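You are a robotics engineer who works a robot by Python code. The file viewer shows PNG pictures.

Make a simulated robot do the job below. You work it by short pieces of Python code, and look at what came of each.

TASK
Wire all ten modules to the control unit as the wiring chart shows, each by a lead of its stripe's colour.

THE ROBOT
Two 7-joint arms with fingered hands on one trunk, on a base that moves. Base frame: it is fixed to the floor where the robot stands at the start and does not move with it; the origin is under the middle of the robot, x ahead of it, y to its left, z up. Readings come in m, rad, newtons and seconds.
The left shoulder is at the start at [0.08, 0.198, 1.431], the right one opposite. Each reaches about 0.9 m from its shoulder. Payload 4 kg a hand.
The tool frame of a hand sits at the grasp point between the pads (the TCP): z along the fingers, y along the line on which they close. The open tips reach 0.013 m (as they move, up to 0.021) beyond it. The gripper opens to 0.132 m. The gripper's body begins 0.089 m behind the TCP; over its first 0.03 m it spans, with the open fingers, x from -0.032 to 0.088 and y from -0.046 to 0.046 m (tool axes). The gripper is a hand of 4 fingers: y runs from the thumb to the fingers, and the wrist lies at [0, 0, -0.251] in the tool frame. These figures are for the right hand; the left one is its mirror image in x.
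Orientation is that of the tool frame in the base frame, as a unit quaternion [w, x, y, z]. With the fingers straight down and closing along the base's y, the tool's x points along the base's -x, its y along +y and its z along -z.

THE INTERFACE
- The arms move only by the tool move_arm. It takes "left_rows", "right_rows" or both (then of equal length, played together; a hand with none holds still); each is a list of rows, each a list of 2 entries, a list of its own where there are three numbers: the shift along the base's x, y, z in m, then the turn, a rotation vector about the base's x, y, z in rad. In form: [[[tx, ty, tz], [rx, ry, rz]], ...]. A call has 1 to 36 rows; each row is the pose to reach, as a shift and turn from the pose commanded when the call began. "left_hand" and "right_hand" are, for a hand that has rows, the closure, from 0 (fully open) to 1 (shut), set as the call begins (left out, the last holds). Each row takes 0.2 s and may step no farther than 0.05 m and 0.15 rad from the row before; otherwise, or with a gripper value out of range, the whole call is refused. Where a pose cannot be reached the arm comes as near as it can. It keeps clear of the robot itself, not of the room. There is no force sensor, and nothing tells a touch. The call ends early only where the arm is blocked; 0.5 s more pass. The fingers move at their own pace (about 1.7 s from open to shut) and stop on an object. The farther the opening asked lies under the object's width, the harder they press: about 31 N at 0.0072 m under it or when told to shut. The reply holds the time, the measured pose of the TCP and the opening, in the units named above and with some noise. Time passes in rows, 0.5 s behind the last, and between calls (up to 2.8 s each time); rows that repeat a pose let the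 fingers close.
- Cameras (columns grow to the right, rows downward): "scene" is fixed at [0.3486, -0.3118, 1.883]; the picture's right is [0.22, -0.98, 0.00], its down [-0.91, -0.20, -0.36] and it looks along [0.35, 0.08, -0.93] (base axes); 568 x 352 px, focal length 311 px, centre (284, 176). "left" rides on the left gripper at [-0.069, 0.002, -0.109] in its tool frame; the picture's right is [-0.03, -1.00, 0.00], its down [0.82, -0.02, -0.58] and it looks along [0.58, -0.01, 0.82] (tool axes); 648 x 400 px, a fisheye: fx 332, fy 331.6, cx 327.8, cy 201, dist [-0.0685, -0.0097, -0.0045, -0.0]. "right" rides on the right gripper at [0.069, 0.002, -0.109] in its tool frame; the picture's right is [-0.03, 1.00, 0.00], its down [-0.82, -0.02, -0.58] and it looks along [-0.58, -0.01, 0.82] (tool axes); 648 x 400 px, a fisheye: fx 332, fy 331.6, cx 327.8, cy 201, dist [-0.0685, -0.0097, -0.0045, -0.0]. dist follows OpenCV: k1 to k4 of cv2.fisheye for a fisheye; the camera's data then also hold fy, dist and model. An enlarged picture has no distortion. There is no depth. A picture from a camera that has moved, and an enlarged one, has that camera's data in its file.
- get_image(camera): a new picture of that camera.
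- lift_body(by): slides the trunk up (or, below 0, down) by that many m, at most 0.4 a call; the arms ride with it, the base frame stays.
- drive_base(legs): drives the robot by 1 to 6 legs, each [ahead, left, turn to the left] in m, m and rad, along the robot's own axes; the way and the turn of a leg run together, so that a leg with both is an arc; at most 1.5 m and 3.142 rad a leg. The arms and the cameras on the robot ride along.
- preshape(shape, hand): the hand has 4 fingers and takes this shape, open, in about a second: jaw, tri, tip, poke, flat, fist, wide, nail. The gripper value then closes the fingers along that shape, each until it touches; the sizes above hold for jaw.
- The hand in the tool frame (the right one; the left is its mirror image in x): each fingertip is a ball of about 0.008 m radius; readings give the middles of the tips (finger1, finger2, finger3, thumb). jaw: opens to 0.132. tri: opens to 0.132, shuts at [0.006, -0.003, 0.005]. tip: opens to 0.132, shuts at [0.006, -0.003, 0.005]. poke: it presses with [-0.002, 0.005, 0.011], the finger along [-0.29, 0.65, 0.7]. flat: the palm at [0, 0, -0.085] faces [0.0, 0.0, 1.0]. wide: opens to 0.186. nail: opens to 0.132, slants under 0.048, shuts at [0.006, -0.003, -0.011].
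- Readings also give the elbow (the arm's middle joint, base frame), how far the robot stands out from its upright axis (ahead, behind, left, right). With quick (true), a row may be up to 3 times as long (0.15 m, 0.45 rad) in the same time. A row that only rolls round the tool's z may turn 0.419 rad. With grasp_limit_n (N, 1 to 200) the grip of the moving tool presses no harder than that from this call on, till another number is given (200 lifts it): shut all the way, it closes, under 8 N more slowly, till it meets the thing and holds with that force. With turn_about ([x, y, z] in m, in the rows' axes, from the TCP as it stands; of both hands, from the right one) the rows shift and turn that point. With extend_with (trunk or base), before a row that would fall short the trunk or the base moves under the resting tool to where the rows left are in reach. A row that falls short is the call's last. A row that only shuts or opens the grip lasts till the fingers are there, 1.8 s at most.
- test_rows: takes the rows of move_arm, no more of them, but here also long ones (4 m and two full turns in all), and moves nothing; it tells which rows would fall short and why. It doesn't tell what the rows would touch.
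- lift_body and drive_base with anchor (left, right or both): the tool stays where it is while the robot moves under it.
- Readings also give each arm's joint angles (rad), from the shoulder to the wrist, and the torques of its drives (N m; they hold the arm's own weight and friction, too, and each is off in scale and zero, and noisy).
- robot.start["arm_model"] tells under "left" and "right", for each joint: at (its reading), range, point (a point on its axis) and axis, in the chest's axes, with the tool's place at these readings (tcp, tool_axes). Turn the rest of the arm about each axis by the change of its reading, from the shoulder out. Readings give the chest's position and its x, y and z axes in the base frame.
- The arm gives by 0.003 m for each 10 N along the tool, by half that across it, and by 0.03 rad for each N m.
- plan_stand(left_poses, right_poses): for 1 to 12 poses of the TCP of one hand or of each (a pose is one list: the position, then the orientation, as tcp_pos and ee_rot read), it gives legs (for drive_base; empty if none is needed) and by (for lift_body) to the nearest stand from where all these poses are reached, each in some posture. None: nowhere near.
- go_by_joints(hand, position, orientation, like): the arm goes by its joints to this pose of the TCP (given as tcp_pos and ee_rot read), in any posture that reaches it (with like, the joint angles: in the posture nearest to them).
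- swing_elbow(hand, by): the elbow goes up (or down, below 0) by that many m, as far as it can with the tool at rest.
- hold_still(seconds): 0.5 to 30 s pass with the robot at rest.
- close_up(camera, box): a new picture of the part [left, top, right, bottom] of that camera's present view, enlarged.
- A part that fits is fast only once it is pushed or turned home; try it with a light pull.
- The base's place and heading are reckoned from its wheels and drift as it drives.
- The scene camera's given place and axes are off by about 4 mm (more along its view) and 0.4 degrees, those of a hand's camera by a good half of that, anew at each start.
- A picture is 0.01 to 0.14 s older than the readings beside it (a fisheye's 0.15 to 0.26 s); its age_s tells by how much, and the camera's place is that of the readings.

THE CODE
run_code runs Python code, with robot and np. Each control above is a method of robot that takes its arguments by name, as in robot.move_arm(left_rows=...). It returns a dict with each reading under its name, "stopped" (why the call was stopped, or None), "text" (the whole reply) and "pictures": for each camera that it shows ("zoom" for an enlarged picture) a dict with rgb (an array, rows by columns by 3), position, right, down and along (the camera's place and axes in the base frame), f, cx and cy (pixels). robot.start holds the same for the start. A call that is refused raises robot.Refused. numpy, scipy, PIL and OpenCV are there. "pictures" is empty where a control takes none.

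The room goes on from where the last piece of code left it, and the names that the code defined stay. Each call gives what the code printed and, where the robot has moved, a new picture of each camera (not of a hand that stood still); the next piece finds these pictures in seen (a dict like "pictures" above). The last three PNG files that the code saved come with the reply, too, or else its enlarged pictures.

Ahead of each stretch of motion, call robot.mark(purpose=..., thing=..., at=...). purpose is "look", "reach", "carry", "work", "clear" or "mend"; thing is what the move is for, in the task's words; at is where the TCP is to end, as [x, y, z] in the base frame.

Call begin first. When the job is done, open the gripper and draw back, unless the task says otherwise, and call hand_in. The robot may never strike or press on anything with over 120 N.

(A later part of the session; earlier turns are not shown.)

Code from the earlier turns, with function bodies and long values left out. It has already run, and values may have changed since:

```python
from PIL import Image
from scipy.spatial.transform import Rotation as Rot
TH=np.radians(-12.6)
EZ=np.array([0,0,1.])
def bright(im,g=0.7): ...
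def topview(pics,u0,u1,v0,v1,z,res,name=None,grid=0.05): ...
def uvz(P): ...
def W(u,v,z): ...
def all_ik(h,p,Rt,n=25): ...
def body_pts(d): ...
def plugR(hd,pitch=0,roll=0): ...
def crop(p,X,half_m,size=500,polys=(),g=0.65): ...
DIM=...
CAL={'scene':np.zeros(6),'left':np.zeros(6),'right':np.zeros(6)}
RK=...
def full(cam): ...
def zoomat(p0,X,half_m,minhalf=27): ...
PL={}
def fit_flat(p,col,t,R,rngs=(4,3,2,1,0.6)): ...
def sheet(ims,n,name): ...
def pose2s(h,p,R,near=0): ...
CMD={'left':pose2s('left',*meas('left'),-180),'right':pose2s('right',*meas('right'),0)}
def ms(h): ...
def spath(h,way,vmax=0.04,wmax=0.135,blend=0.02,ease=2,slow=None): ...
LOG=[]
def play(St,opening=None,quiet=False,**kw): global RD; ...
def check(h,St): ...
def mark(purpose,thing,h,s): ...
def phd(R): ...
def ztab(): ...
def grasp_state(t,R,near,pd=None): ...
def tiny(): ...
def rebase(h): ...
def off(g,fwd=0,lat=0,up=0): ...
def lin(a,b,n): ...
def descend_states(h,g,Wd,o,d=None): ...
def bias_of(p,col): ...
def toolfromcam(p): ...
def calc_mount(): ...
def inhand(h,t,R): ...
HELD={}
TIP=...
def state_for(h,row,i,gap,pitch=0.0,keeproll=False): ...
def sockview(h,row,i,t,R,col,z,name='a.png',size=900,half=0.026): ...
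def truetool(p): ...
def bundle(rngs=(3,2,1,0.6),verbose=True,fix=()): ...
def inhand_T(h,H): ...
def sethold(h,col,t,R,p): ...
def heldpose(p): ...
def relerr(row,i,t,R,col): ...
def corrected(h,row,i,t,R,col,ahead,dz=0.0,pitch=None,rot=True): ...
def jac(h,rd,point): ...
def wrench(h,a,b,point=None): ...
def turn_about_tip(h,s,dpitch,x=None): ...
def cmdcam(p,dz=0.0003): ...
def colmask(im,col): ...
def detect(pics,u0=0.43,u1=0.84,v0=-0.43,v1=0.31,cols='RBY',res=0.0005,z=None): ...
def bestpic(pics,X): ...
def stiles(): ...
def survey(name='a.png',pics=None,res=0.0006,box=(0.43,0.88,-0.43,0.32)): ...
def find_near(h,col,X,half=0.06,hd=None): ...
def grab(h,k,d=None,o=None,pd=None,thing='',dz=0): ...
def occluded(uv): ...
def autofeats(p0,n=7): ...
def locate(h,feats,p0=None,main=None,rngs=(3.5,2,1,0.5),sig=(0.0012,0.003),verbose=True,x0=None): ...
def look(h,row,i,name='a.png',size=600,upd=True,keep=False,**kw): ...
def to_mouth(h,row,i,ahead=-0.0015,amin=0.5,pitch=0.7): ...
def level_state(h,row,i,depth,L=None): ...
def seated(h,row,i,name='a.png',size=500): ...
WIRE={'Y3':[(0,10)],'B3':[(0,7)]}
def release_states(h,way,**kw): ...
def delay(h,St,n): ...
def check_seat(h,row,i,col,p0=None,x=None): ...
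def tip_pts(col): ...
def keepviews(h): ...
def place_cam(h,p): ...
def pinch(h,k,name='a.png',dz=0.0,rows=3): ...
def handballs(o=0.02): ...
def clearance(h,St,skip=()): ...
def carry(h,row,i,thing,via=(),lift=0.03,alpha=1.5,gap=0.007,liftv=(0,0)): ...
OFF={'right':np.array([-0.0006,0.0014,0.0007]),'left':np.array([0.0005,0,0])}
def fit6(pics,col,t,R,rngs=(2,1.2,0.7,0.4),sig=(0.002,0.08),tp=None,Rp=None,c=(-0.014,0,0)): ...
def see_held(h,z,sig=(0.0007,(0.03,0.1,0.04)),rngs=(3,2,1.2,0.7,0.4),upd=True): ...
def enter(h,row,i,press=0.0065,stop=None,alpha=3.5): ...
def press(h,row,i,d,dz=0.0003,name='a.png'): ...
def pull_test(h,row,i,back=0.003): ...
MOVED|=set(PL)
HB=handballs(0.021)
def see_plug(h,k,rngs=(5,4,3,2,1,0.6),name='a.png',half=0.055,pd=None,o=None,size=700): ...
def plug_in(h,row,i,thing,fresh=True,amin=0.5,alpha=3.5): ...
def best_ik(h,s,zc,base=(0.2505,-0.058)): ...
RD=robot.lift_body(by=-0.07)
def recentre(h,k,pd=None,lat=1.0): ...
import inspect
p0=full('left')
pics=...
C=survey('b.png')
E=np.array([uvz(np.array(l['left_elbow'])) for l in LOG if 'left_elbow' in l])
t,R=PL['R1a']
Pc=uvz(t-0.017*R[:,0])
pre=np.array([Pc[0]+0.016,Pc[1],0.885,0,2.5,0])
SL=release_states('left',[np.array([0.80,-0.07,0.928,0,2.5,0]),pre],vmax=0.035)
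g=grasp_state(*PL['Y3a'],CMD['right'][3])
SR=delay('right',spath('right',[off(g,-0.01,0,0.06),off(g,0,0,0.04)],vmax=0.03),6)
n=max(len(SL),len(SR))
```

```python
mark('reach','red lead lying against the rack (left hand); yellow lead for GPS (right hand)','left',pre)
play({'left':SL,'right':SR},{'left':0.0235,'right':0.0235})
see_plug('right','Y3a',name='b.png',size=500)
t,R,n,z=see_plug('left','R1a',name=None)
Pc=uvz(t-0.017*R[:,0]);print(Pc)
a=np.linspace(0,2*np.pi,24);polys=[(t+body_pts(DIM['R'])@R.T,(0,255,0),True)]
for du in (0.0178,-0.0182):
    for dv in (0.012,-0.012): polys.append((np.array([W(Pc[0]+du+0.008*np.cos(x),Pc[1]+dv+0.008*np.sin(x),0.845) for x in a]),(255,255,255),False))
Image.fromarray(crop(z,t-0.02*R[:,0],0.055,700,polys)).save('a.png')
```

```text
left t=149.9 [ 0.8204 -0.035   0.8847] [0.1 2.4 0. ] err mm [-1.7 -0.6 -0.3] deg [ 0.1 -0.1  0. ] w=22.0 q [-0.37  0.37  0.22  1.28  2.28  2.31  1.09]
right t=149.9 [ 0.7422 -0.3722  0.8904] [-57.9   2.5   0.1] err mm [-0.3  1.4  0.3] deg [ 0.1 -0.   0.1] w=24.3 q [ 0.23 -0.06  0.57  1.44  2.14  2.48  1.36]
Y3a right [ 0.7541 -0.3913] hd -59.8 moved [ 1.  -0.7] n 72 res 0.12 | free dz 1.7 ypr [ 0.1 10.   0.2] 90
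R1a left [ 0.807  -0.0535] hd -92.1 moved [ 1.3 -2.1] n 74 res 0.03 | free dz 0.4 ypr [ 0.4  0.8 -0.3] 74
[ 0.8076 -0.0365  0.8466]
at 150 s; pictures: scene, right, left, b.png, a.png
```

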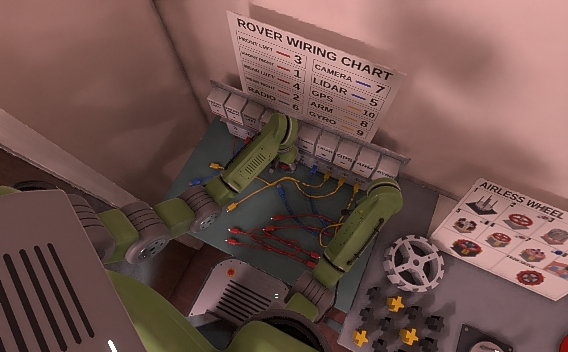

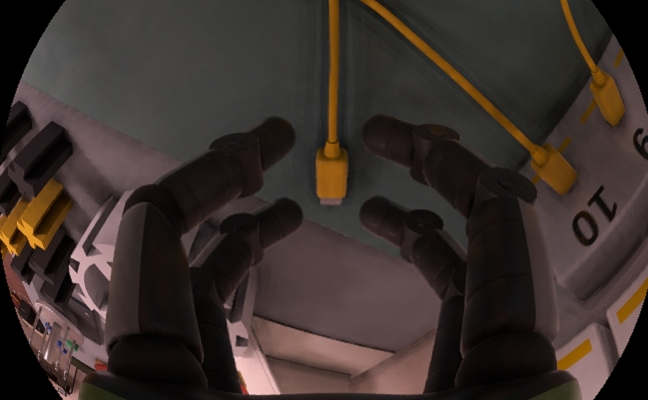

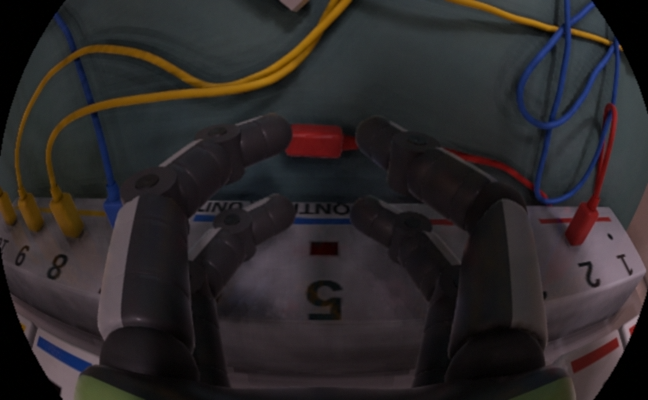

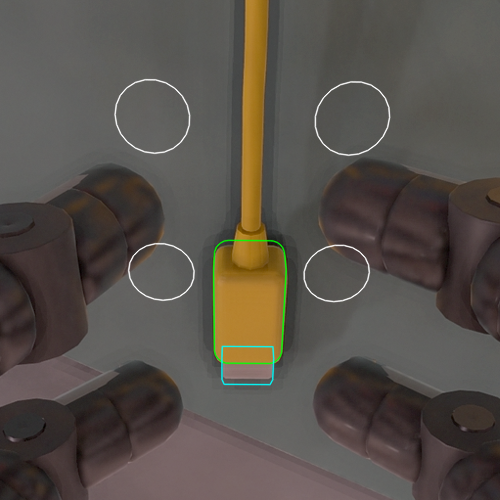

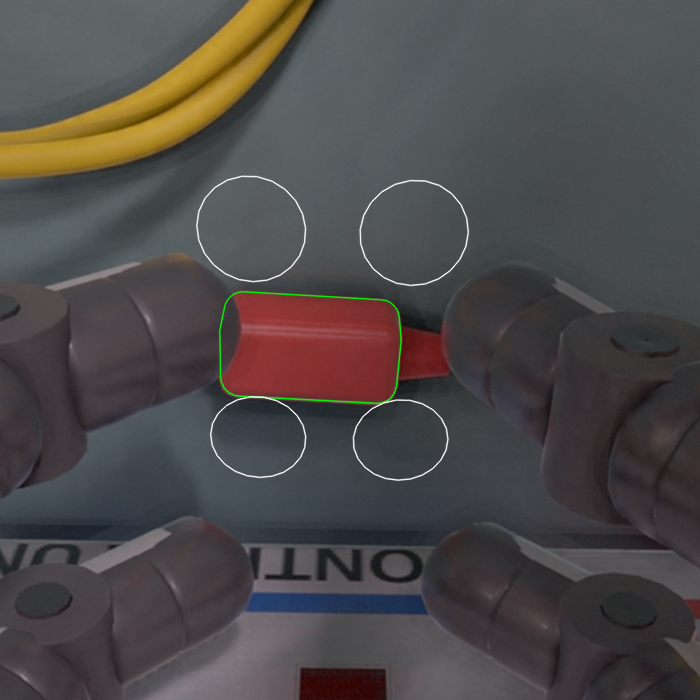

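```python
cg=np.array([0.8247,-0.0365,ztab()+0.0098,-1,2.5,0]);ce=cg+[-0.042,0.022,0,0,0,0]
SL=np.r_[spath('left',[cg+[0,0,0.016,0,0,0],cg],vmax=0.012,blend=0.005,ease=0,slow=(0.012,0.005)),lin(cg,ce,6)]
print(len(SL),check('left',SL),clearance('left',SL))
gr=np.array([0.7675,-0.0115,ztab()+0.05,-91,2.5,0])
keep=CMD['left'].copy();CMD['left']=ce
S2=spath('left',[ce+[0.001,0,0.022,0,0,0],(ce+gr)/2+[-0.003,0,0.02,0,0,0],gr],vmax=0.02,blend=0.005)
CMD['left']=keep
print(len(S2),check('left',np.r_[SL,S2]),clearance('left',S2))
g=grasp_state(*PL['Y3a'],CMD['right'][3]);g[2]+=0.002;SR=descend_states('right',g,DIM['Y']['W'],0.0235);print(g,len(SR))
```

```text
11 every row is in reach
left fingertips at the last pose, as now bent (base frame): [[0.72, -0.196, 0.848], [0.755, -0.204, 0.85], [0.764, -0.167, 0.85], [0.73, -0.157, 0.848]] (-0.0011, 'rack', 2, 33)
15 every row is in reach
left fingertips at the last pose, as now bent (base frame): [[0.735, -0.139, 0.889], [0.727, -0.174, 0.89], [0.764, -0.183, 0.89], [0.774, -0.149, 0.888]] (0.0177, 'rack', 14, 20)
[  0.744   -0.374    0.8521 -59.8353   2.5      0.    ] 5
at 150 s; pictures: scene
```

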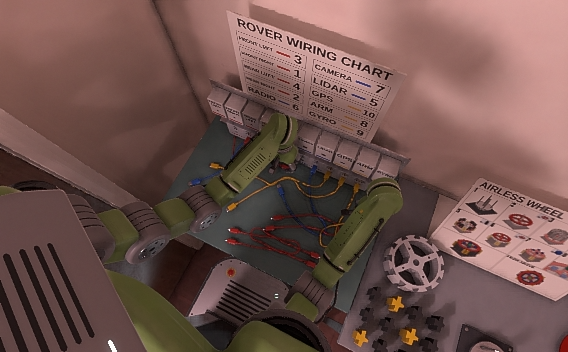

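```python
print(np.round(HB,4)[[20,21,28,29,30,31,32,33,34,35]] if len(HB)>35 else np.round(HB,4));print(len(HB));print(RK)
for al in (2.5,3.5,4.5):
    for u in (0.8235,0.8247):
        s=cg.copy();s[0]=u;s[4]=al;s[3]=0;print(al,u,clearance('left',s))
tiny()
```

```text
[[ 0.      0.0189  0.      0.0085]
 [ 0.      0.0264  0.0075  0.0085]
 [ 0.      0.0339  0.015   0.0095]
 [ 0.      0.0389  0.033   0.011 ]
 [ 0.      0.044   0.05    0.0125]
 [ 0.      0.038   0.072   0.013 ]
 [ 0.      0.031   0.098   0.015 ]
 [ 0.      0.02    0.125   0.017 ]
 [ 0.     -0.0189  0.      0.0085]
 [ 0.     -0.0264  0.0075  0.0085]
 [ 0.     -0.0339  0.015   0.0095]
 [ 0.     -0.0389  0.033   0.011 ]
 [ 0.     -0.044   0.05    0.0125]
 [ 0.     -0.038   0.072   0.013 ]
 [ 0.     -0.031   0.098   0.015 ]
 [ 0.     -0.02    0.125   0.017 ]
 [-0.036   0.0189  0.      0.0085]
 [-0.036   0.0264  0.0075  0.0085]
 [-0.036   0.0339  0.015   0.0095]
 [-0.036   0.0389  0.033   0.011 ]
 [-0.036   0.044   0.05    0.0125]
 [-0.036   0.038   0.072   0.013 ]
 [-0.036   0.031   0.098   0.015 ]
 [-0.036   0.02    0.125   0.017 ]
 [-0.036  -0.0189  0.      0.0085]
 [-0.036  -0.0264  0.0075  0.0085]
 [-0.036  -0.0339  0.015   0.0095]
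 [-0.036  -0.0389  0.033   0.011 ]
 [-0.036  -0.044   0.05    0.0125]
 [-0.036  -0.038   0.072   0.013 ]
 [-0.036  -0.031   0.098   0.015 ]
 [-0.036  -0.02    0.125   0.017 ]
 [-0.018   0.      0.15    0.04  ]
 [-0.018   0.      0.19    0.045 ]
 [-0.09    0.      0.118   0.024 ]]
35
{'u': 0.8423561665515886, 'v': -0.059555624525678356, 'yaw': 0.0029563566426217686, 'zl': 0.885217718829865, 'zu': 0.9901623437790592, 'du': 5.716595742009247e-05, 'dv': -1.892896836170524e-05, 'pl': 0.052011059456935356, 'pu': 0.06400208509771828, 'swl': 0.03902540798635727, 'shl': 0.004947178985675146, 'sdl': 0.019911026535927225, 'swu': 0.04616976898310578, 'shu': 0.006656539328739117, 'sdu': 0.022750812307274736, 'rd': 0.0064633343461748954, 'bw': 0.012947900477492228, 'bh': 0.008919430289828258, 'yw': 0.013236856672199596, 'yh': 0.00564749872471352, 'zp': 0.8463647041793052, 'hoff': 0.00034528931399595324}
2.5 0.8235 (0.0001, 'rack', 0, 33)
2.5 0.8247 (-0.0011, 'rack', 0, 33)
3.5 0.8235 (0.0034, 'rack', 0, 33)
3.5 0.8247 (0.0022, 'rack', 0, 33)
4.5 0.8235 (0.0067, 'rack', 0, 33)
4.5 0.8247 (0.0055, 'rack', 0, 33)
at 150 s; pictures: none, as the robot has not moved
```

```python
cg=np.array([0.8245,-0.0365,ztab()+0.011,-1,3.5,0]);ce=np.array([0.7825,-0.0145,ztab()+0.0098,-1,1.5,0])
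SL=np.r_[spath('left',[cg+[-0.001,0,0.03,0,0,0],cg+[0,0,0.016,0,0,0],cg],vmax=0.012,blend=0.005,ease=0,slow=(0.012,0.005)),lin(cg,ce,6)]
print(clearance('left',SL))
mark('work','red lead: draw its plug out from the foot of the rack','left',ce)
play({'left':SL,'right':SR},{'left':0.008})
p0=cmdcam(full('left'));z=cmdcam(zoomat(p0,W(0.768,-0.012,0.846),0.06));Image.fromarray(crop(z,W(0.768,-0.012,0.846),0.055,600,[])).save('a.png')
see_plug('right','Y3a',name='b.png',size=500,half=0.04)
```

```text
(0.0024, 'rack', 2, 33)
left t=152.5 [ 0.7812 -0.0147  0.851 ] [-1.2  1.2 -0.1] err mm [-1.3 -0.2  1.1] deg [-0.2 -0.3 -0.1] w=8.2 q [-0.35  0.23  0.22  1.38  2.31  2.27  1.08]
right t=152.5 [ 0.743  -0.3721  0.8517] [-59.6   2.1  -0. ] err mm [-1.   1.9 -0.4] deg [ 0.3 -0.4 -0. ] w=24.3 q [ 0.23 -0.01  0.44  1.43  2.26  2.31  1.52]
Y3a right [ 0.7547 -0.3915] hd -59.8 moved [ 0.7 -0.3] n 74 res 0.15 | free dz 2.2 ypr [-0.2  8.9 -0.3] 90
at 153 s; pictures: scene, right, left, a.png, b.png
```

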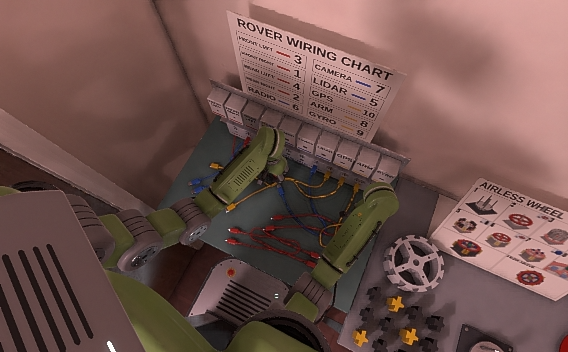

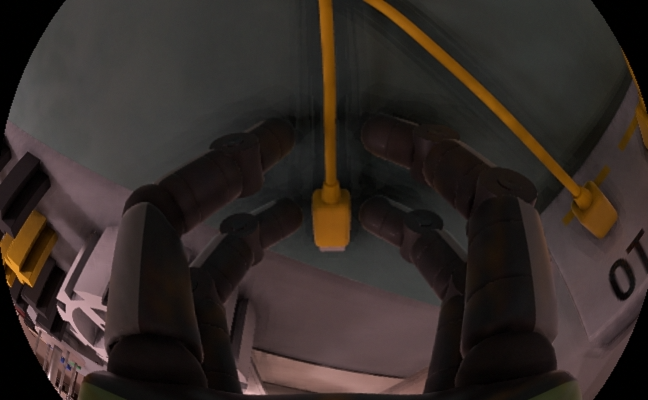

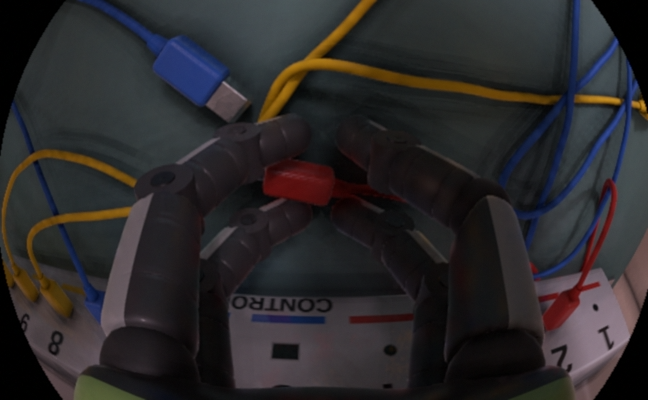

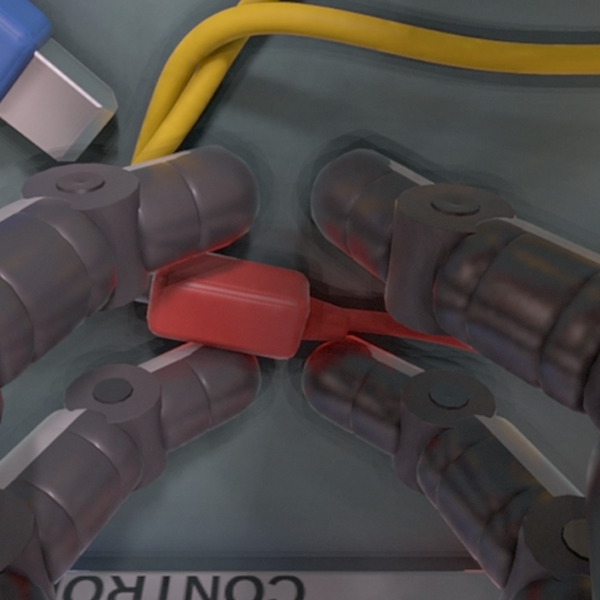

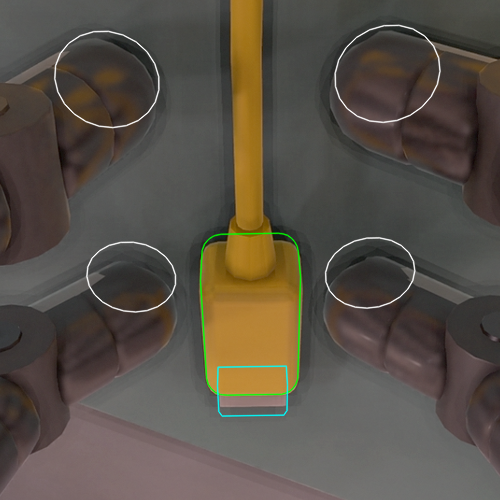

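```python
PL['R1a']=(W(0.765,-0.039,ztab()+0.0065),plugR(TH+np.radians(-99)))
t,R,n,z=see_plug('left','R1a',name=None)
gr=grasp_state(t,R,-90);print(gr)
pre=off(gr,0,0,0.04);c=CMD['left']
S2=spath('left',[c+[0.001,0,0.022,0,0,0],(c+pre)/2+[-0.003,0,0.02,0,0,0],pre],vmax=0.02,blend=0.005)
print(len(S2),check('left',S2),clearance('left',S2),clearance('left',gr))
def pinch_fit(h,k,name='a.png',pitch=0.0,dzp=0.0):
    col=k[0];t,R=PL[k];p0=full(h);zr=0.5*(pose2s(h,*toolfromcam(p0))[2]+ms(h)[2])-CMD[h][2];zr=0.5*zr+0.0003 if zr<0.002 else zr
    z=cmdcam(zoomat(cmdcam(p0,zr),t-0.012*R[:,0],0.034),zr)
    t2,R2,n,e=fit_flat(z,col,np.r_[t[:2],ztab()+0.0065],R,(4,3,2,1,0.6))
    if pitch:
        R3=R2@Rot.from_rotvec([0,np.radians(pitch),0]).as_matrix();t2,R2,n,e,sd=fit6([z],col,t2+dzp*EZ,R3,(2,1.2,0.7,0.4),(0.002,0.1))
    sethold(h,col,t2,R2,z);print('first',inhand_T(h,HELD[h]),n)
    t6,R6=see_held(h,z,sig=(0.0007,(0.02,0.03,0.03)),rngs=(1.5,0.7,0.4))
    if name: Image.fromarray(crop(z,t2-0.012*R2[:,0],0.034,600,[(t6+body_pts(DIM[col])@R6.T,(0,255,0),True),(t6+tip_pts(col)@R6.T,(0,255,255),True)])).save(name)
    MOVED.add(k)
if n>40 and clearance('left',S2)[0]>0.005:
    mark('reach','red lead (left hand); yellow lead for GPS (right hand)','left',gr)
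    play({'left':S2,'right':[CMD['right']]},{'left':0.0215,'right':DIM['Y']['W']-0.0075})
    pinch_fit('right','Y3a','b.png',pitch=8)
    see_plug('left','R1a',name='a.png')
```

```text
R1a left [ 0.7655 -0.0383] hd -102.1 moved [0.5 0.7] n 65 res 0.07 | free dz 0.5 ypr [-0.8 -0.9  1.4] 70
[   0.7697   -0.0188    0.8501 -102.1217    2.5       0.    ]
16 every row is in reach
left fingertips at the last pose, as now bent (base frame): [[0.75, -0.149, 0.889], [0.735, -0.181, 0.89], [0.757, -0.191, 0.89], [0.772, -0.159, 0.889]] (0.0091, 'rack', 15, 20) (0.0091, 'rack', 0, 20)
left t=156.3 [ 0.7698 -0.0184  0.8907] [-102.1    2.4   -0.1] err mm [0.1 0.3 0.6] deg [-0.  -0.1 -0.1] w=21.2 q [-0.29  0.14  0.53  1.23  2.25  2.43 -0.84]
right t=156.3 [ 0.7428 -0.3719  0.852 ] [-59.6   2.3  -0. ] err mm [-1.2  2.1 -0.1] deg [ 0.3 -0.2 -0. ] w=7.8 q [ 0.23 -0.01  0.45  1.43  2.25  2.33  1.51]
first [ 18.49   0.98  -6.47   0.49 -11.13  -0.45] 69
held [ 18.45   0.97  -6.44   0.49 -11.21  -0.47] n 69 res 0.50
R1a left [ 0.7632 -0.0375] hd -105.2 moved [-2.3  0.9] n 81 res 0.04 | free dz 0.7 ypr [ 0.  -2.   0.6] 85
at 157 s; pictures: scene, right, left, b.png, a.png
```

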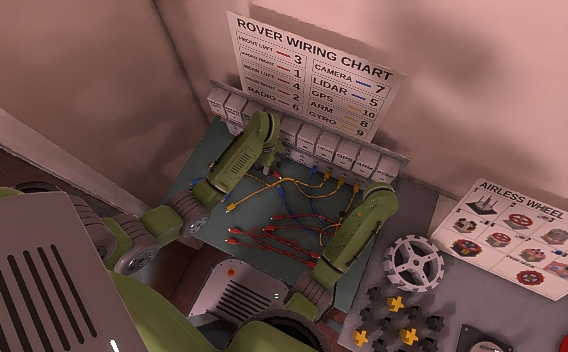

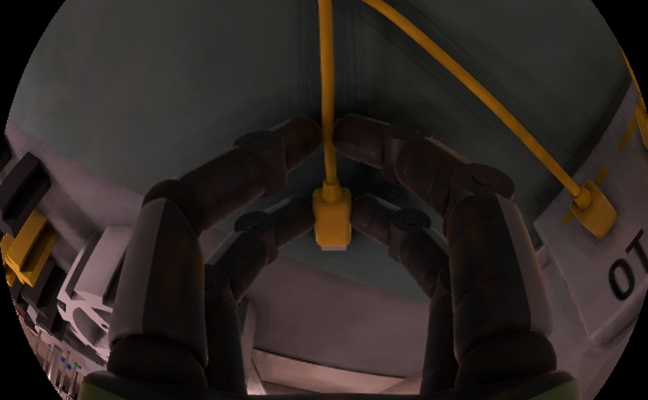

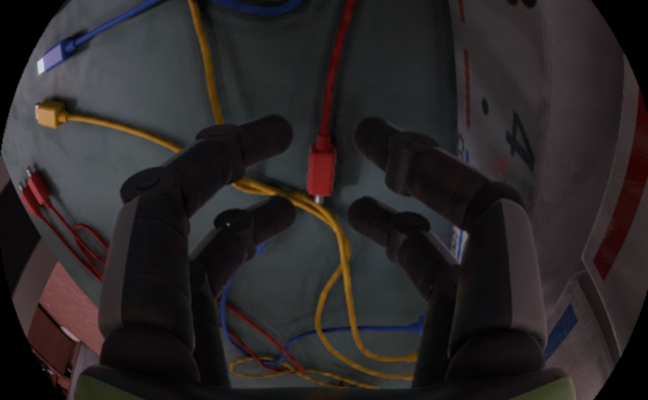

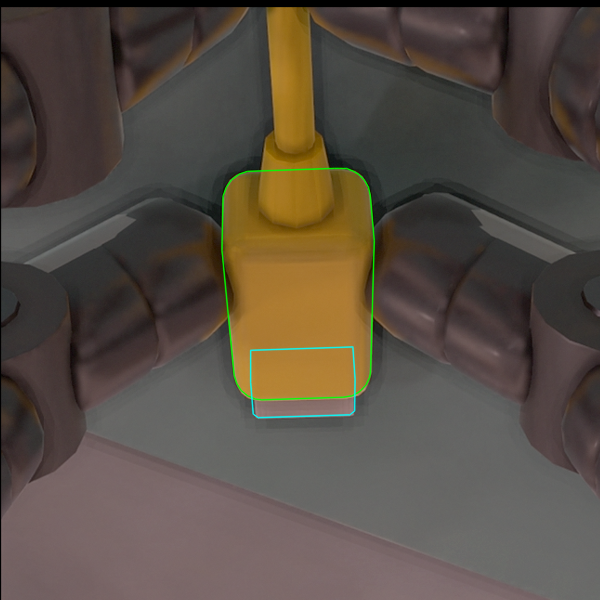

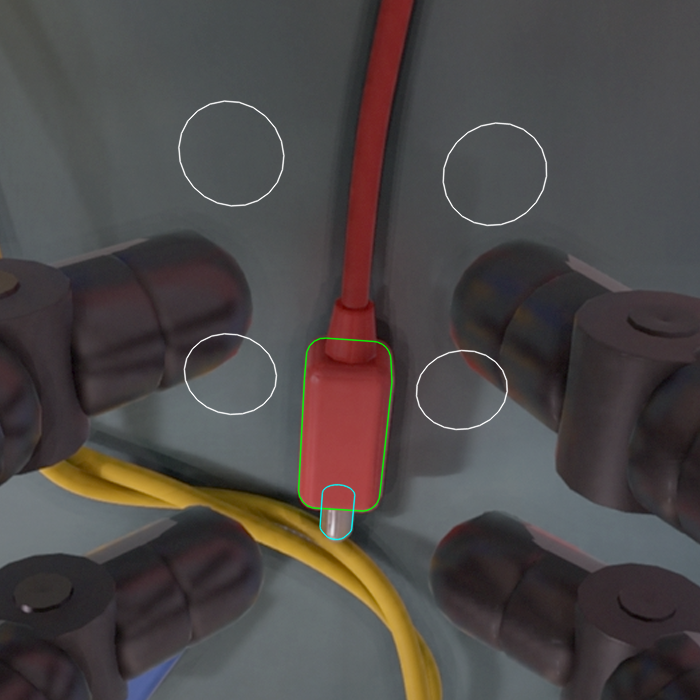

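```python
g=grab('left','R1a',thing='red lead')
t,R,n,z=see_plug('left','R1a',name=None,half=0.04)
print(np.round((W(*grasp_state(t,R,CMD['left'][3])[:3])-W(*CMD['left'][:3]))@R*1000,1))
pinch('left','R1a','a.png')
```

```text
R1a left [ 0.7628 -0.037 ] hd -105.7 moved [-0.4  0.4] n 80 res 0.06 | free dz 0.1 ypr [-0.2  0.1 -1.2] 75
[-0.3 -0.3  0. ]
left t=159.3 [ 0.7677 -0.0182  0.8496] [-105.3    2.3    0.2] err mm [-0.8  0.  -0.5] deg [-0.1 -0.2  0.2] w=9.9 q [-0.29  0.17  0.42  1.21  2.38  2.25 -0.77]
[[-0.0182, 0.0039, 0.0007], [0.0185, 0.0128, 0.0046], [0.0179, -0.0118, 0.0038], [-0.0181, -0.0053, 0.0018]]
flat [20.39 -0.9  -4.3  -0.13 -2.31 -0.34] 52
held [20.04 -1.01 -3.72 -0.4  -1.32 -0.51] n 44 res 1.11
at 160 s; pictures: scene, left, a.png
```

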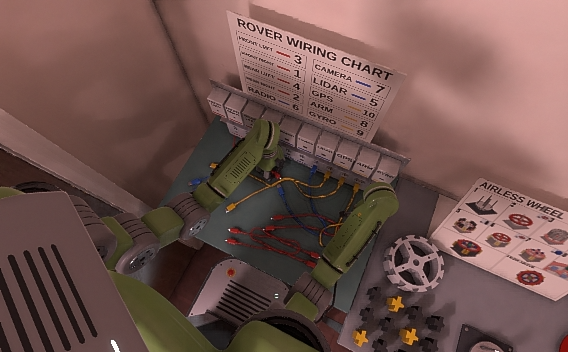

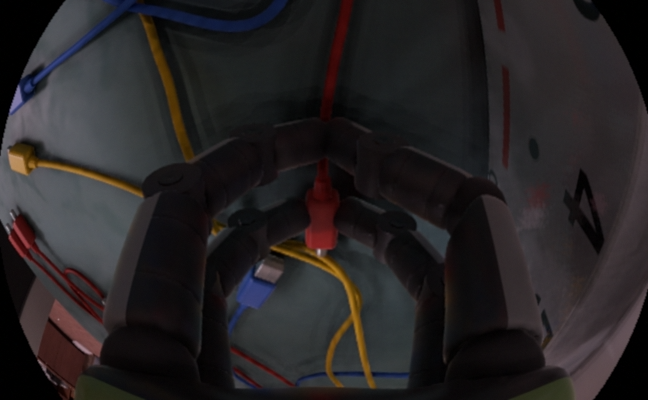

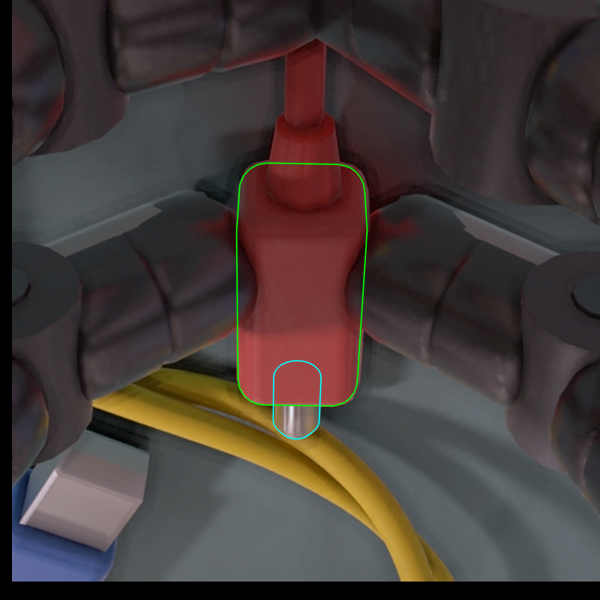

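```python
for l in LOG[::6]+[LOG[-1]]:
    s=pose2s('left',np.array(l['left_tcp_pos']),Rot.from_quat(np.roll(l['left_ee_rot'],-1)).as_matrix(),-40);print(np.round(s[:4],2),np.round(uvz(np.array(l['left_elbow'])),2))
c=CMD['left'];park=np.array([0.710,0.262,c[2]+0.0005,-197,2.5,0])
SL=spath('left',[c+[-0.003,0,0.035,0,0,0],[0.725,0.06,0.915,-145,2.5,0],[0.70,0.17,0.915,-180,2.5,0],park+[0,0,0.035,0,0,0],park],vmax=0.03,blend=0.015,slow=(0.01,0.005))
print(len(SL),check('left',SL),clearance('left',SL))
print(best_ik('left',park,1.362))
def carry_states(h,row,i,via=(),lift=0.03,alpha=1.5,gap=0.007,liftv=(0,0),vmax=0.03,back=0.022):
    col=HELD[h]['col'];ih=inhand_T(h,HELD[h]);s=state_for(h,row,i,TIP[col]['L']+gap,max(alpha+ih[4],0.7));c=CMD[h]
    if col=='R': s[5]=0
    s[:3]-=OFF[h]
    way=[c+[liftv[0],liftv[1],lift,0,0,0]]+[np.array(v,float) for v in via]+[s+[-back,0,0.004,0,0,0],s]
    St=spath(h,way,vmax=vmax,wmax=0.135,blend=0.015,slow=(0.006,0.003));tx=check(h,St);cl=clearance(h,St);print('end',s.round(4),'rows',len(St),'clearance',cl,tx[:22] if 'every row' in tx else tx)
    return St
SR=carry_states('right',1,8,via=[[0.745,-0.30,0.96,-25,8,0]])
```

```text
[   0.69   -0.07    0.98 -180.03] [0.45 0.07 1.15]
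[   0.69   -0.08    0.98 -180.14] [0.45 0.07 1.15]
[  0.72   0.1    0.98 -96.05] [0.43 0.14 1.14]
[  0.72   0.1    0.98 -96.21] [0.43 0.14 1.14]
[ 0.81  0.12  0.89 -0.15] [0.48 0.14 1.13]
[ 0.72  0.24  0.89 99.76] [0.43 0.16 1.11]
[ 0.8  -0.19  0.89  1.12] [ 0.54 -0.01  1.2 ]
[   0.59    0.01    0.85 -172.67] [0.33 0.14 1.07]
[ 0.82 -0.24  0.89  0.53] [ 0.55 -0.04  1.18]
[   0.77   -0.02    0.85 -105.3 ] [0.48 0.1  1.08]
18 every row is in reach
left fingertips at the last pose, as now bent (base frame): [[0.783, 0.087, 0.852], [0.755, 0.111, 0.851], [0.743, 0.09, 0.851], [0.778, 0.078, 0.851]] (0.01, 'rack', 0, 20)
[ 0.27 -0.29  1.39  0.42  2.51  1.89 -2.74]
end [ 0.8081 -0.2219  0.9919 -0.4212 11.9075  0.5818] rows 13 clearance (0.0257, 'rack', 12, 0) every row is in reach
at 160 s; pictures: scene
```

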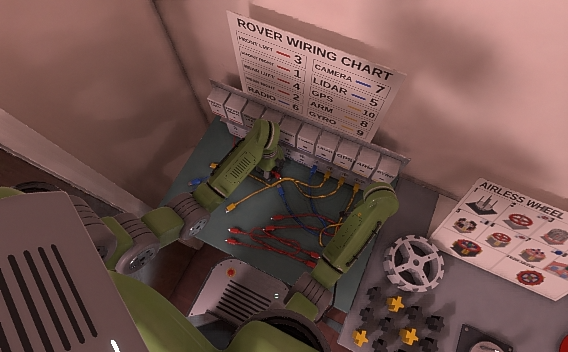

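```python
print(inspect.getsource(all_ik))
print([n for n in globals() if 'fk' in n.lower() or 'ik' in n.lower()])
AM=robot.start['arm_model']['left'];print(AM)
tiny()
```

```text
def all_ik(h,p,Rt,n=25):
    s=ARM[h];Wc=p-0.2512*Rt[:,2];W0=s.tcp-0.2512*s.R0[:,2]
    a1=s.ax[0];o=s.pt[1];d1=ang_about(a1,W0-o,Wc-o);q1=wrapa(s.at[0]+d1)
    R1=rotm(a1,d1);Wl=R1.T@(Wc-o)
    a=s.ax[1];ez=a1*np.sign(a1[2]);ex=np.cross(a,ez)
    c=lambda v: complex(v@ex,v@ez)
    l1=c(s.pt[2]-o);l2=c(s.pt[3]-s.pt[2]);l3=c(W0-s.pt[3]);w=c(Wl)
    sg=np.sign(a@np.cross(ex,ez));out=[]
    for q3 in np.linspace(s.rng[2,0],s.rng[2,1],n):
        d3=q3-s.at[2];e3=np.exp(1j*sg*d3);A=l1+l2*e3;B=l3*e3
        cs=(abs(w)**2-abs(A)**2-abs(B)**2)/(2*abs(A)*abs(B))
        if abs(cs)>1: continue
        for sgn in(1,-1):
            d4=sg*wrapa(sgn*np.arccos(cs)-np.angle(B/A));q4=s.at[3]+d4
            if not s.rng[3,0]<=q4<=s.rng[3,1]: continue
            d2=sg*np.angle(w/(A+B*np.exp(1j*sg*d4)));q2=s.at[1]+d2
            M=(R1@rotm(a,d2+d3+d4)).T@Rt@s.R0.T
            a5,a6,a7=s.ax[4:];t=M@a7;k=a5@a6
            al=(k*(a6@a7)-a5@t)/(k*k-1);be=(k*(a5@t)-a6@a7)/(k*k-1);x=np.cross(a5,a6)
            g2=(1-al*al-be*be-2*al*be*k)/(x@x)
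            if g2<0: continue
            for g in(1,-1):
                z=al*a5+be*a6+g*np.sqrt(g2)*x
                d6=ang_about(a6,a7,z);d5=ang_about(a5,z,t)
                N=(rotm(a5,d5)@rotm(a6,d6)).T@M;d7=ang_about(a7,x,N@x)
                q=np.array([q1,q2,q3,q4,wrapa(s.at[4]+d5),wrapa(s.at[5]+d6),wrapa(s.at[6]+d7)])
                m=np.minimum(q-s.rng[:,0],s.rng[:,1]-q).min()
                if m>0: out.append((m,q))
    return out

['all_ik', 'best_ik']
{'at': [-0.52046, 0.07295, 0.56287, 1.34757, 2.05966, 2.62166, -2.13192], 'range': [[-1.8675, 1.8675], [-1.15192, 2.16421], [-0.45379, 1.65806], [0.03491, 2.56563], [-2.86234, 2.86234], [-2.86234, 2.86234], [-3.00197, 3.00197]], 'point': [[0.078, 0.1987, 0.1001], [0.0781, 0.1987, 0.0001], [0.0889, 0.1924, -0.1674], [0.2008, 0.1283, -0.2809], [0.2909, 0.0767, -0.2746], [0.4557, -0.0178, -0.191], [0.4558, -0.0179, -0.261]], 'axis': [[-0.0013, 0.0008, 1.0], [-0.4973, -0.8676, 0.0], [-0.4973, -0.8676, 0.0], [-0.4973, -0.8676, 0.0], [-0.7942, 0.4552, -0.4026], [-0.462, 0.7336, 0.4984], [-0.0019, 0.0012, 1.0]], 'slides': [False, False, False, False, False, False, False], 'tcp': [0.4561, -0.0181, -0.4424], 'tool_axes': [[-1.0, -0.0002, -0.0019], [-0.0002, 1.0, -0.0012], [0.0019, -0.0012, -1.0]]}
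at 160 s; pictures: none, as the robot has not moved
```

```python
mark('carry','yellow lead to GPS (right hand); red lead out of the way of the blue ones (left hand)','right',SR[-1])
play({'left':SL,'right':delay('right',SR,3)})
see_held('left',zoomat(full('left'),heldpose(full('left'))[0]-0.012*heldpose(full('left'))[1][:,0],0.03))
look('right',1,8,'a.png',keep=True)
```

```text
left t=163.6 [0.7094 0.2627 0.852 ] [-196.8    2.1    0.1] err mm [-0.6  0.7  1.4] deg [ 0.2 -0.4  0.1] w=6.4 q [ 0.28 -0.2   0.96  0.95  2.37  2.16 -2.9 ]
right t=163.6 [ 0.8062 -0.2203  0.9919] [-0.3 11.9  0.3] err mm [-1.9  1.7 -0. ] deg [ 0.2 -0.  -0.3] w=7.7 q [-0.09 -0.09  0.86  1.39  2.11  2.54  0.63]
held [19.42 -1.23 -3.29 -1.63  0.61 -0.42] n 57 res 0.48
locate [-0.7  1.  -0.9] +- [0.22 0.15 0.13] [-0.9  0.5 -1.7] h1.8:19/0.1 s1.5:28/0.7 h1.5:28/0.2 s0.6:28/0.4 h0.6:28/0.4 s1.4:28/0.4 h1.4:24/0.4 s0.5:28/0.4 h0.5:28/0.7 s0.4:28/0.1 h0.4:24/0.1 s0.3:28/0.3 h0.3:24/0.2
held [19.37  0.15 -5.85 -0.01 -8.99 -0.73] n 65 res 0.52
tip: ahead -6.44 left -0.24 up 1.08 | front face: ahead -15.42 left -0.15 up 0.61 | yaw -0.6 pitch 3.0 roll -0.4
hand-CMD [-0.8  2.1  0.5 -0.   0.  -0.3]
at 166 s; pictures: scene, right, left, a.png
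```

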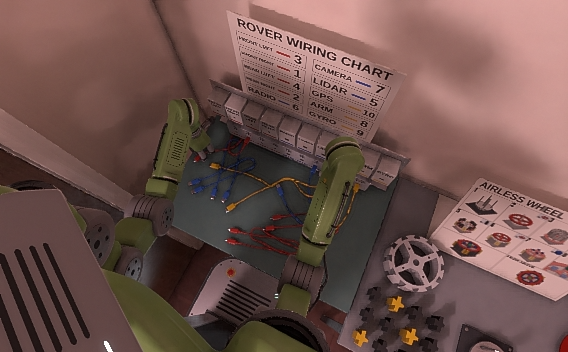

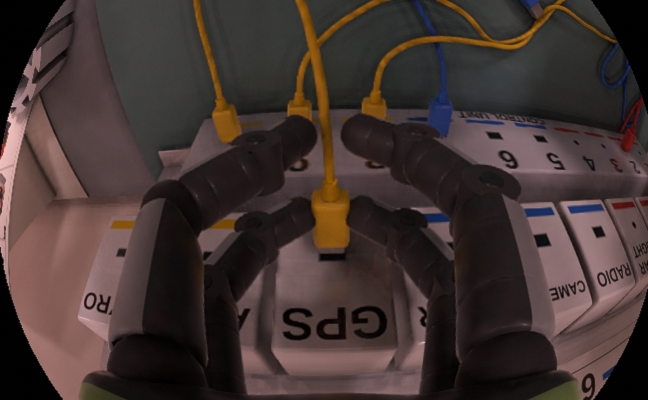

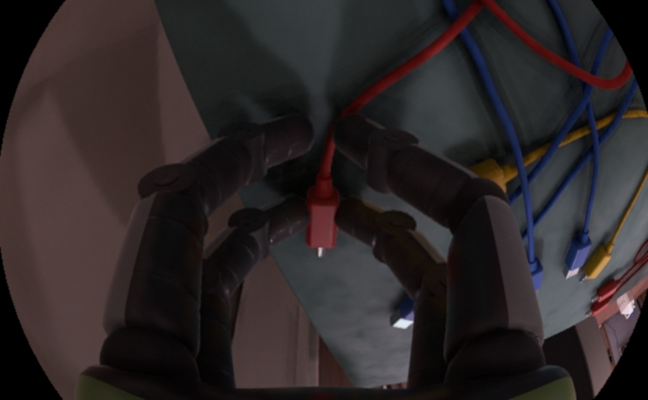

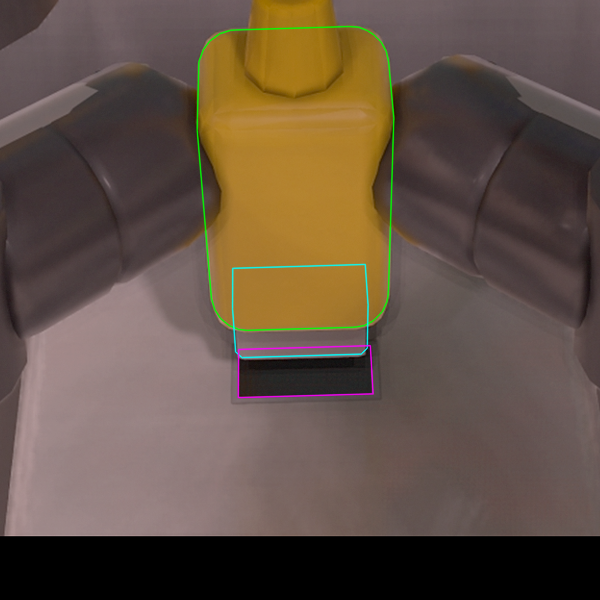

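```python
RK0=dict(RK);CAL0={k:v.copy() for k,v in CAL.items()}
bundle()
print({k:round((RK[k]-RK0[k])*1000,2) for k in RK if abs(RK[k]-RK0[k])>5e-5});print({k:np.round((CAL[k]-CAL0[k])*1000,2) for k in CAL})
look('right',1,8,'a.png')
```

```text
scene [ 3.88 -5.6   3.17 -1.92 -9.35 -4.03] +- [2.15 2.43 0.85 2.22 1.95 1.6 ]
left [ 0.85 -0.17  1.76  1.5   4.28  2.42] +- [0.32 0.33 0.59 1.39 1.47 1.58]
right [-0.85 -0.79  3.24 -1.   -0.78 -0.31] +- [0.38 0.34 0.48 1.43 1.42 1.47]
u=842.44(0.41) v=-59.47(0.40) yaw=3.57(1.67) zl=885.17(0.55) zu=990.16(0.57) du=0.05(0.22) dv=-0.02(0.22) pl=52.02(0.03) pu=64.00(0.04) swl=39.04(0.06) shl=4.93(0.05) sdl=19.92(0.04) swu=46.42(0.20) shu=6.84(0.13) sdu=22.81(0.09) rd=6.41(0.06) bw=12.92(0.10) bh=8.90(0.07) yw=13.24(0.06) yh=5.64(0.05) zp=846.31(0.60) hoff=0.36(0.03)
{'R': {'L': 27.57, 'W': 13.77, 'H': 13.08, 'r': 3.04}, 'B': {'L': 27.97, 'W': 15.86, 'H': 12.98, 'r': 3.12}, 'Y': {'L': 28.11, 'W': 15.95, 'H': 13.23, 'r': 3.28}} {'sR': 0.48, 'sB': 0.17, 'sY': 0.32, 'sK': 0.25, 'hR': -0.07, 'hB': -0.03, 'hY': 0.1, 'hK': 0.11}
median res 0.28 bad []
{'u': 0.08, 'v': 0.08, 'yaw': 0.61, 'swu': 0.25, 'shu': 0.18, 'sdu': 0.06, 'rd': -0.05, 'zp': -0.05}
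{'scene': array([ 0.16, -0.21, -0.01, -0.15, -0.16, -0.54]), 'left': array([-0.23,  0.14, -0.35,  0.4 ,  1.41, -0.34]), 'right': array([ 0.12, -0.07,  0.03, -0.1 , -0.43, -0.39])}
locate [-0.4  0.8 -0.8] +- [0.22 0.15 0.13] [-0.4  0.9 -0.4] h1.8:19/0.1 s1.5:28/0.2 h1.5:28/0.2 s0.6:28/0.3 h0.6:28/0.2 s1.4:28/0.2 h1.4:24/0.2 s0.5:28/0.2 h0.5:28/0.2 s0.4:28/0.1 h0.4:24/0.1 s0.3:28/0.1 h0.3:24/0.1
held [19.5   0.18 -6.06  0.   -8.79 -0.59] n 66 res 0.40
tip: ahead -6.08 left -0.23 up 0.88 | front face: ahead -15.07 left -0.15 up 0.39 | yaw -0.5 pitch 3.1 roll -0.3
hand-CMD [-0.4  2.2  0.5  0.   0.  -0.3]
at 166 s; pictures: a.png
```

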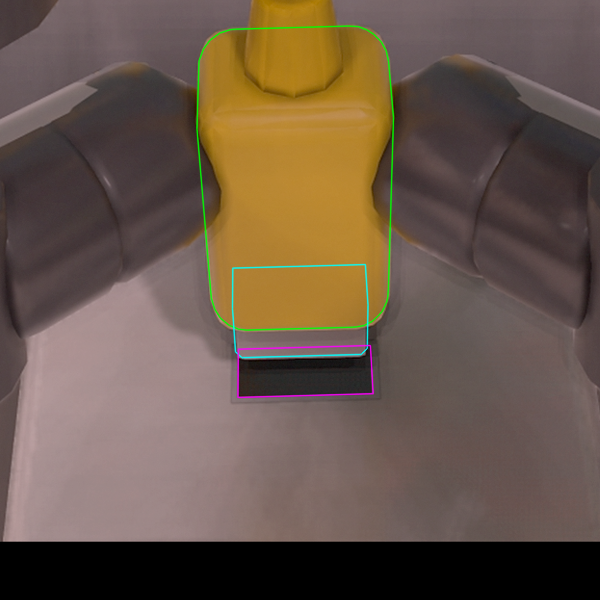

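```python
if plug_in('right',1,8,'yellow lead, plug into GPS',fresh=False): WIRE['Y3'].append((1,8))
print(WIRE)
```

```text
right t=167.2 [ 0.8123 -0.2199  0.9919] [-0.   9.6  0.6] err mm [-0.5  2.1 -0. ] deg [-0.1  0.2 -0.3] w=7.6 q [-0.08 -0.05  0.88  1.31  2.09  2.59  0.59]
locate [-0.6  0.9 -0.2] +- [0.22 0.15 0.13] [-0.5 -0.5 -0.4] h1.8:23/0.6 s1.5:28/0.2 h1.5:28/0.3 s0.6:28/0.2 h0.6:28/0.1 s1.4:28/0.2 h1.4:24/0.2 s0.5:28/0.2 h0.5:28/0.2 s0.4:28/0.2 h0.4:24/0.3 s0.3:28/0.2 h0.3:24/0.1
held [19.65  0.21 -6.03  0.02 -8.32 -0.49] n 64 res 0.44
tip: ahead -1.55 left -0.39 up -0.32 | front face: ahead -10.55 left -0.39 up -0.53 | yaw -0.0 pitch 1.3 roll 0.2
hand-CMD [-0.6  1.7  0.4  0.   0.2 -0.2]
right t=169.9 [ 0.8233 -0.2183  0.9928] [-0.   9.4  0.7] err mm [-6.9  3.3 -0.1] deg [-0.1 -0.1 -0.2] w=7.6 q [-0.08  0.02  0.83  1.27  2.11  2.56  0.61]
force [12.1  0.5 -0.1]
locate [-1.5  0.5  0.4] +- [0.16 0.33 0.22] [0.3 0.2 1.3] s1.5:28/0.1 h1.5:28/0.0 s0.10:19/0.1 s0.6:28/0.1 h0.6:28/0.1 s1.4:28/0.3 h1.4:24/0.2 s0.5:28/0.1 h0.5:28/0.1 s0.4:28/0.1 h0.4:24/0.2
held [18.72  0.15 -6.58  0.06 -9.69 -0.58] n 57 res 0.62
tip: ahead 10.10 left 0.18 up -1.11 | front face: ahead 1.10 left 0.18 up -1.07 | yaw -0.1 pitch -0.3 roll 0.1
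hand-CMD [-5.6  2.  -0.4 -0.1 -0.1 -0.2]
gap mm -0.08
locate [-0.4  0.8  0.4] +- [0.26 0.31 0.3 ] [-1.2  0.8  0.3] s1.5:28/0.1 h1.5:28/0.0 s0.6:28/0.2 h0.6:28/0.1 s1.4:28/0.3 h1.4:24/0.2 s0.5:28/0.2 h0.5:28/0.0 s0.4:28/0.1 h0.4:24/0.1 s0.3:28/0.1 h0.3:24/0.1
held [ 19.33   0.21  -6.62  -0.02 -10.75  -0.48] n 60 res 0.56
tip: ahead 9.69 left 0.14 up -1.05 | front face: ahead 0.70 left 0.14 up -0.87 | yaw -0.0 pitch -1.1 roll 0.2
hand-CMD [ 1.3  1.9 -0.3  0.   0.2 -0.2]
gap mm 0.13
pull force [-4.4 -0.9  2. ] hand moved mm -1.0
SEATED 1 8
{'Y3': [(0, 10), (1, 8)], 'B3': [(0, 7)], 'R1': [(0, 2)], 'Y1': [(0, 8)], 'Y2': [(0, 9)]}
at 171 s; pictures: scene, right, a.png
```

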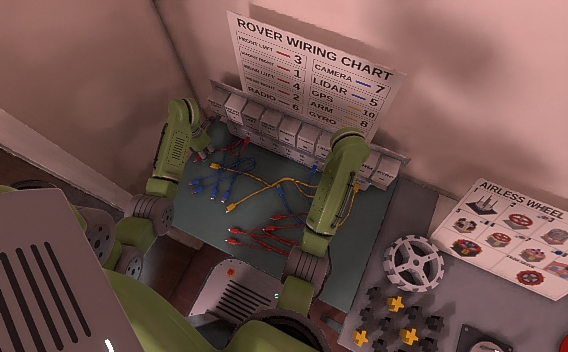

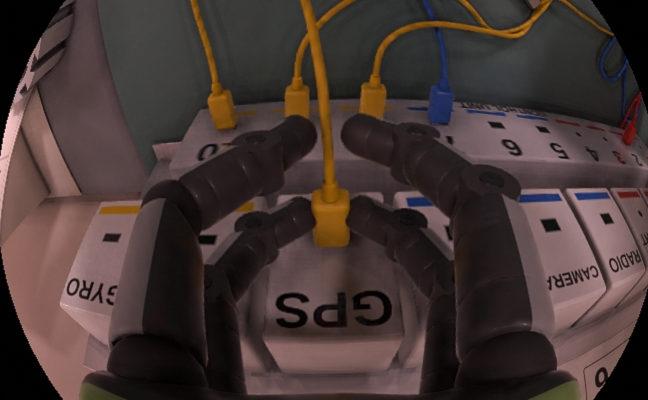

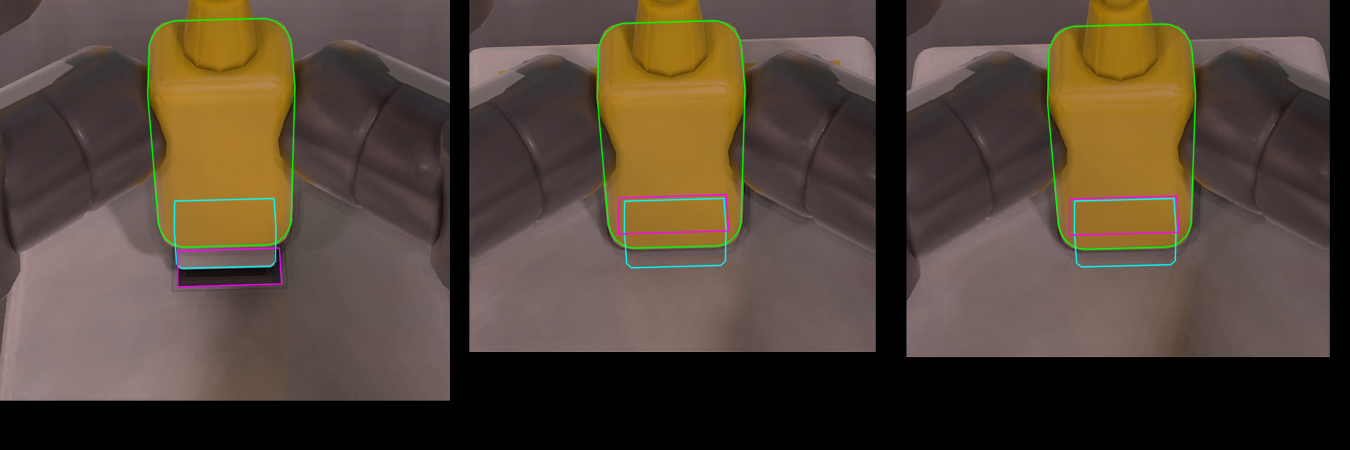

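```python
C=survey('a.png',res=0.0005,box=(0.45,0.88,-0.2,0.32))
```

```text
0 R [0.8474 0.1366] 0 n 20 area 248
1 R [0.6851 0.2716] 159 n 38 area 324
2 R [ 0.6207 -0.0802] 125 n 60 area 428
3 R [ 0.5774 -0.0759] 123 n 55 area 421
4 R [0.5222 0.0299] 106 n 58 area 432
5 R [0.4879 0.0216] 105 n 52 area 429
6 B [ 0.8499 -0.1341] 2 n 38 area 210
7 B [ 0.7272 -0.0518] 47 n 79 area 492
8 B [0.6081 0.1017] -178 n 67 area 507
9 B [0.6088 0.2336] 140 n 84 area 569
10 B [0.601  0.1417] -166 n 74 area 520
11 B [0.5882 0.2081] 142 n 86 area 559
12 Y [ 0.8505 -0.2966] 5 n 32 area 228
13 Y [0.6991 0.2066] 104 n 50 area 609
14 Y [0.5804 0.0723] 151 n 63 area 522
at 171 s; pictures: a.png
```

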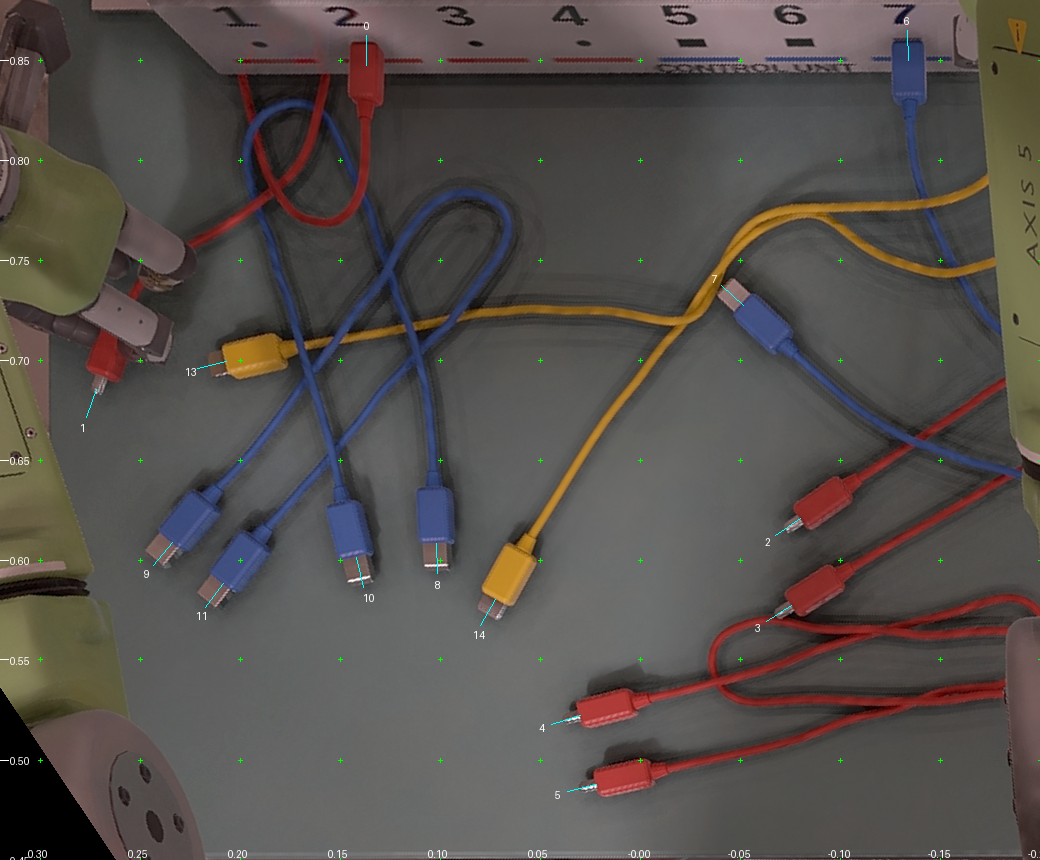

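```python
ps=full('scene');ims=[]
for X,hf in [((0.80,0.17),0.05),((0.71,0.135),0.06)]:
    z=zoomat(ps,W(*X,0.846),hf);ims.append(np.array(topview([z],X[0]-0.07,X[0]+0.07,X[1]-0.07,X[1]+0.07,0.846,0.0002,grid=0)))
sheet(ims,2,'a.png')
pr=full('right');z=zoomat(pr,W(0.79,0.15,0.846),0.07);Image.fromarray(bright(z['rgb'])).save('b.png')
pl=full('left');z=zoomat(pl,W(0.74,0.16,0.846),0.06);Image.fromarray(bright(z['rgb'])).save('c.png')
```

```text
at 171 s; pictures: a.png, b.png, c.png
```

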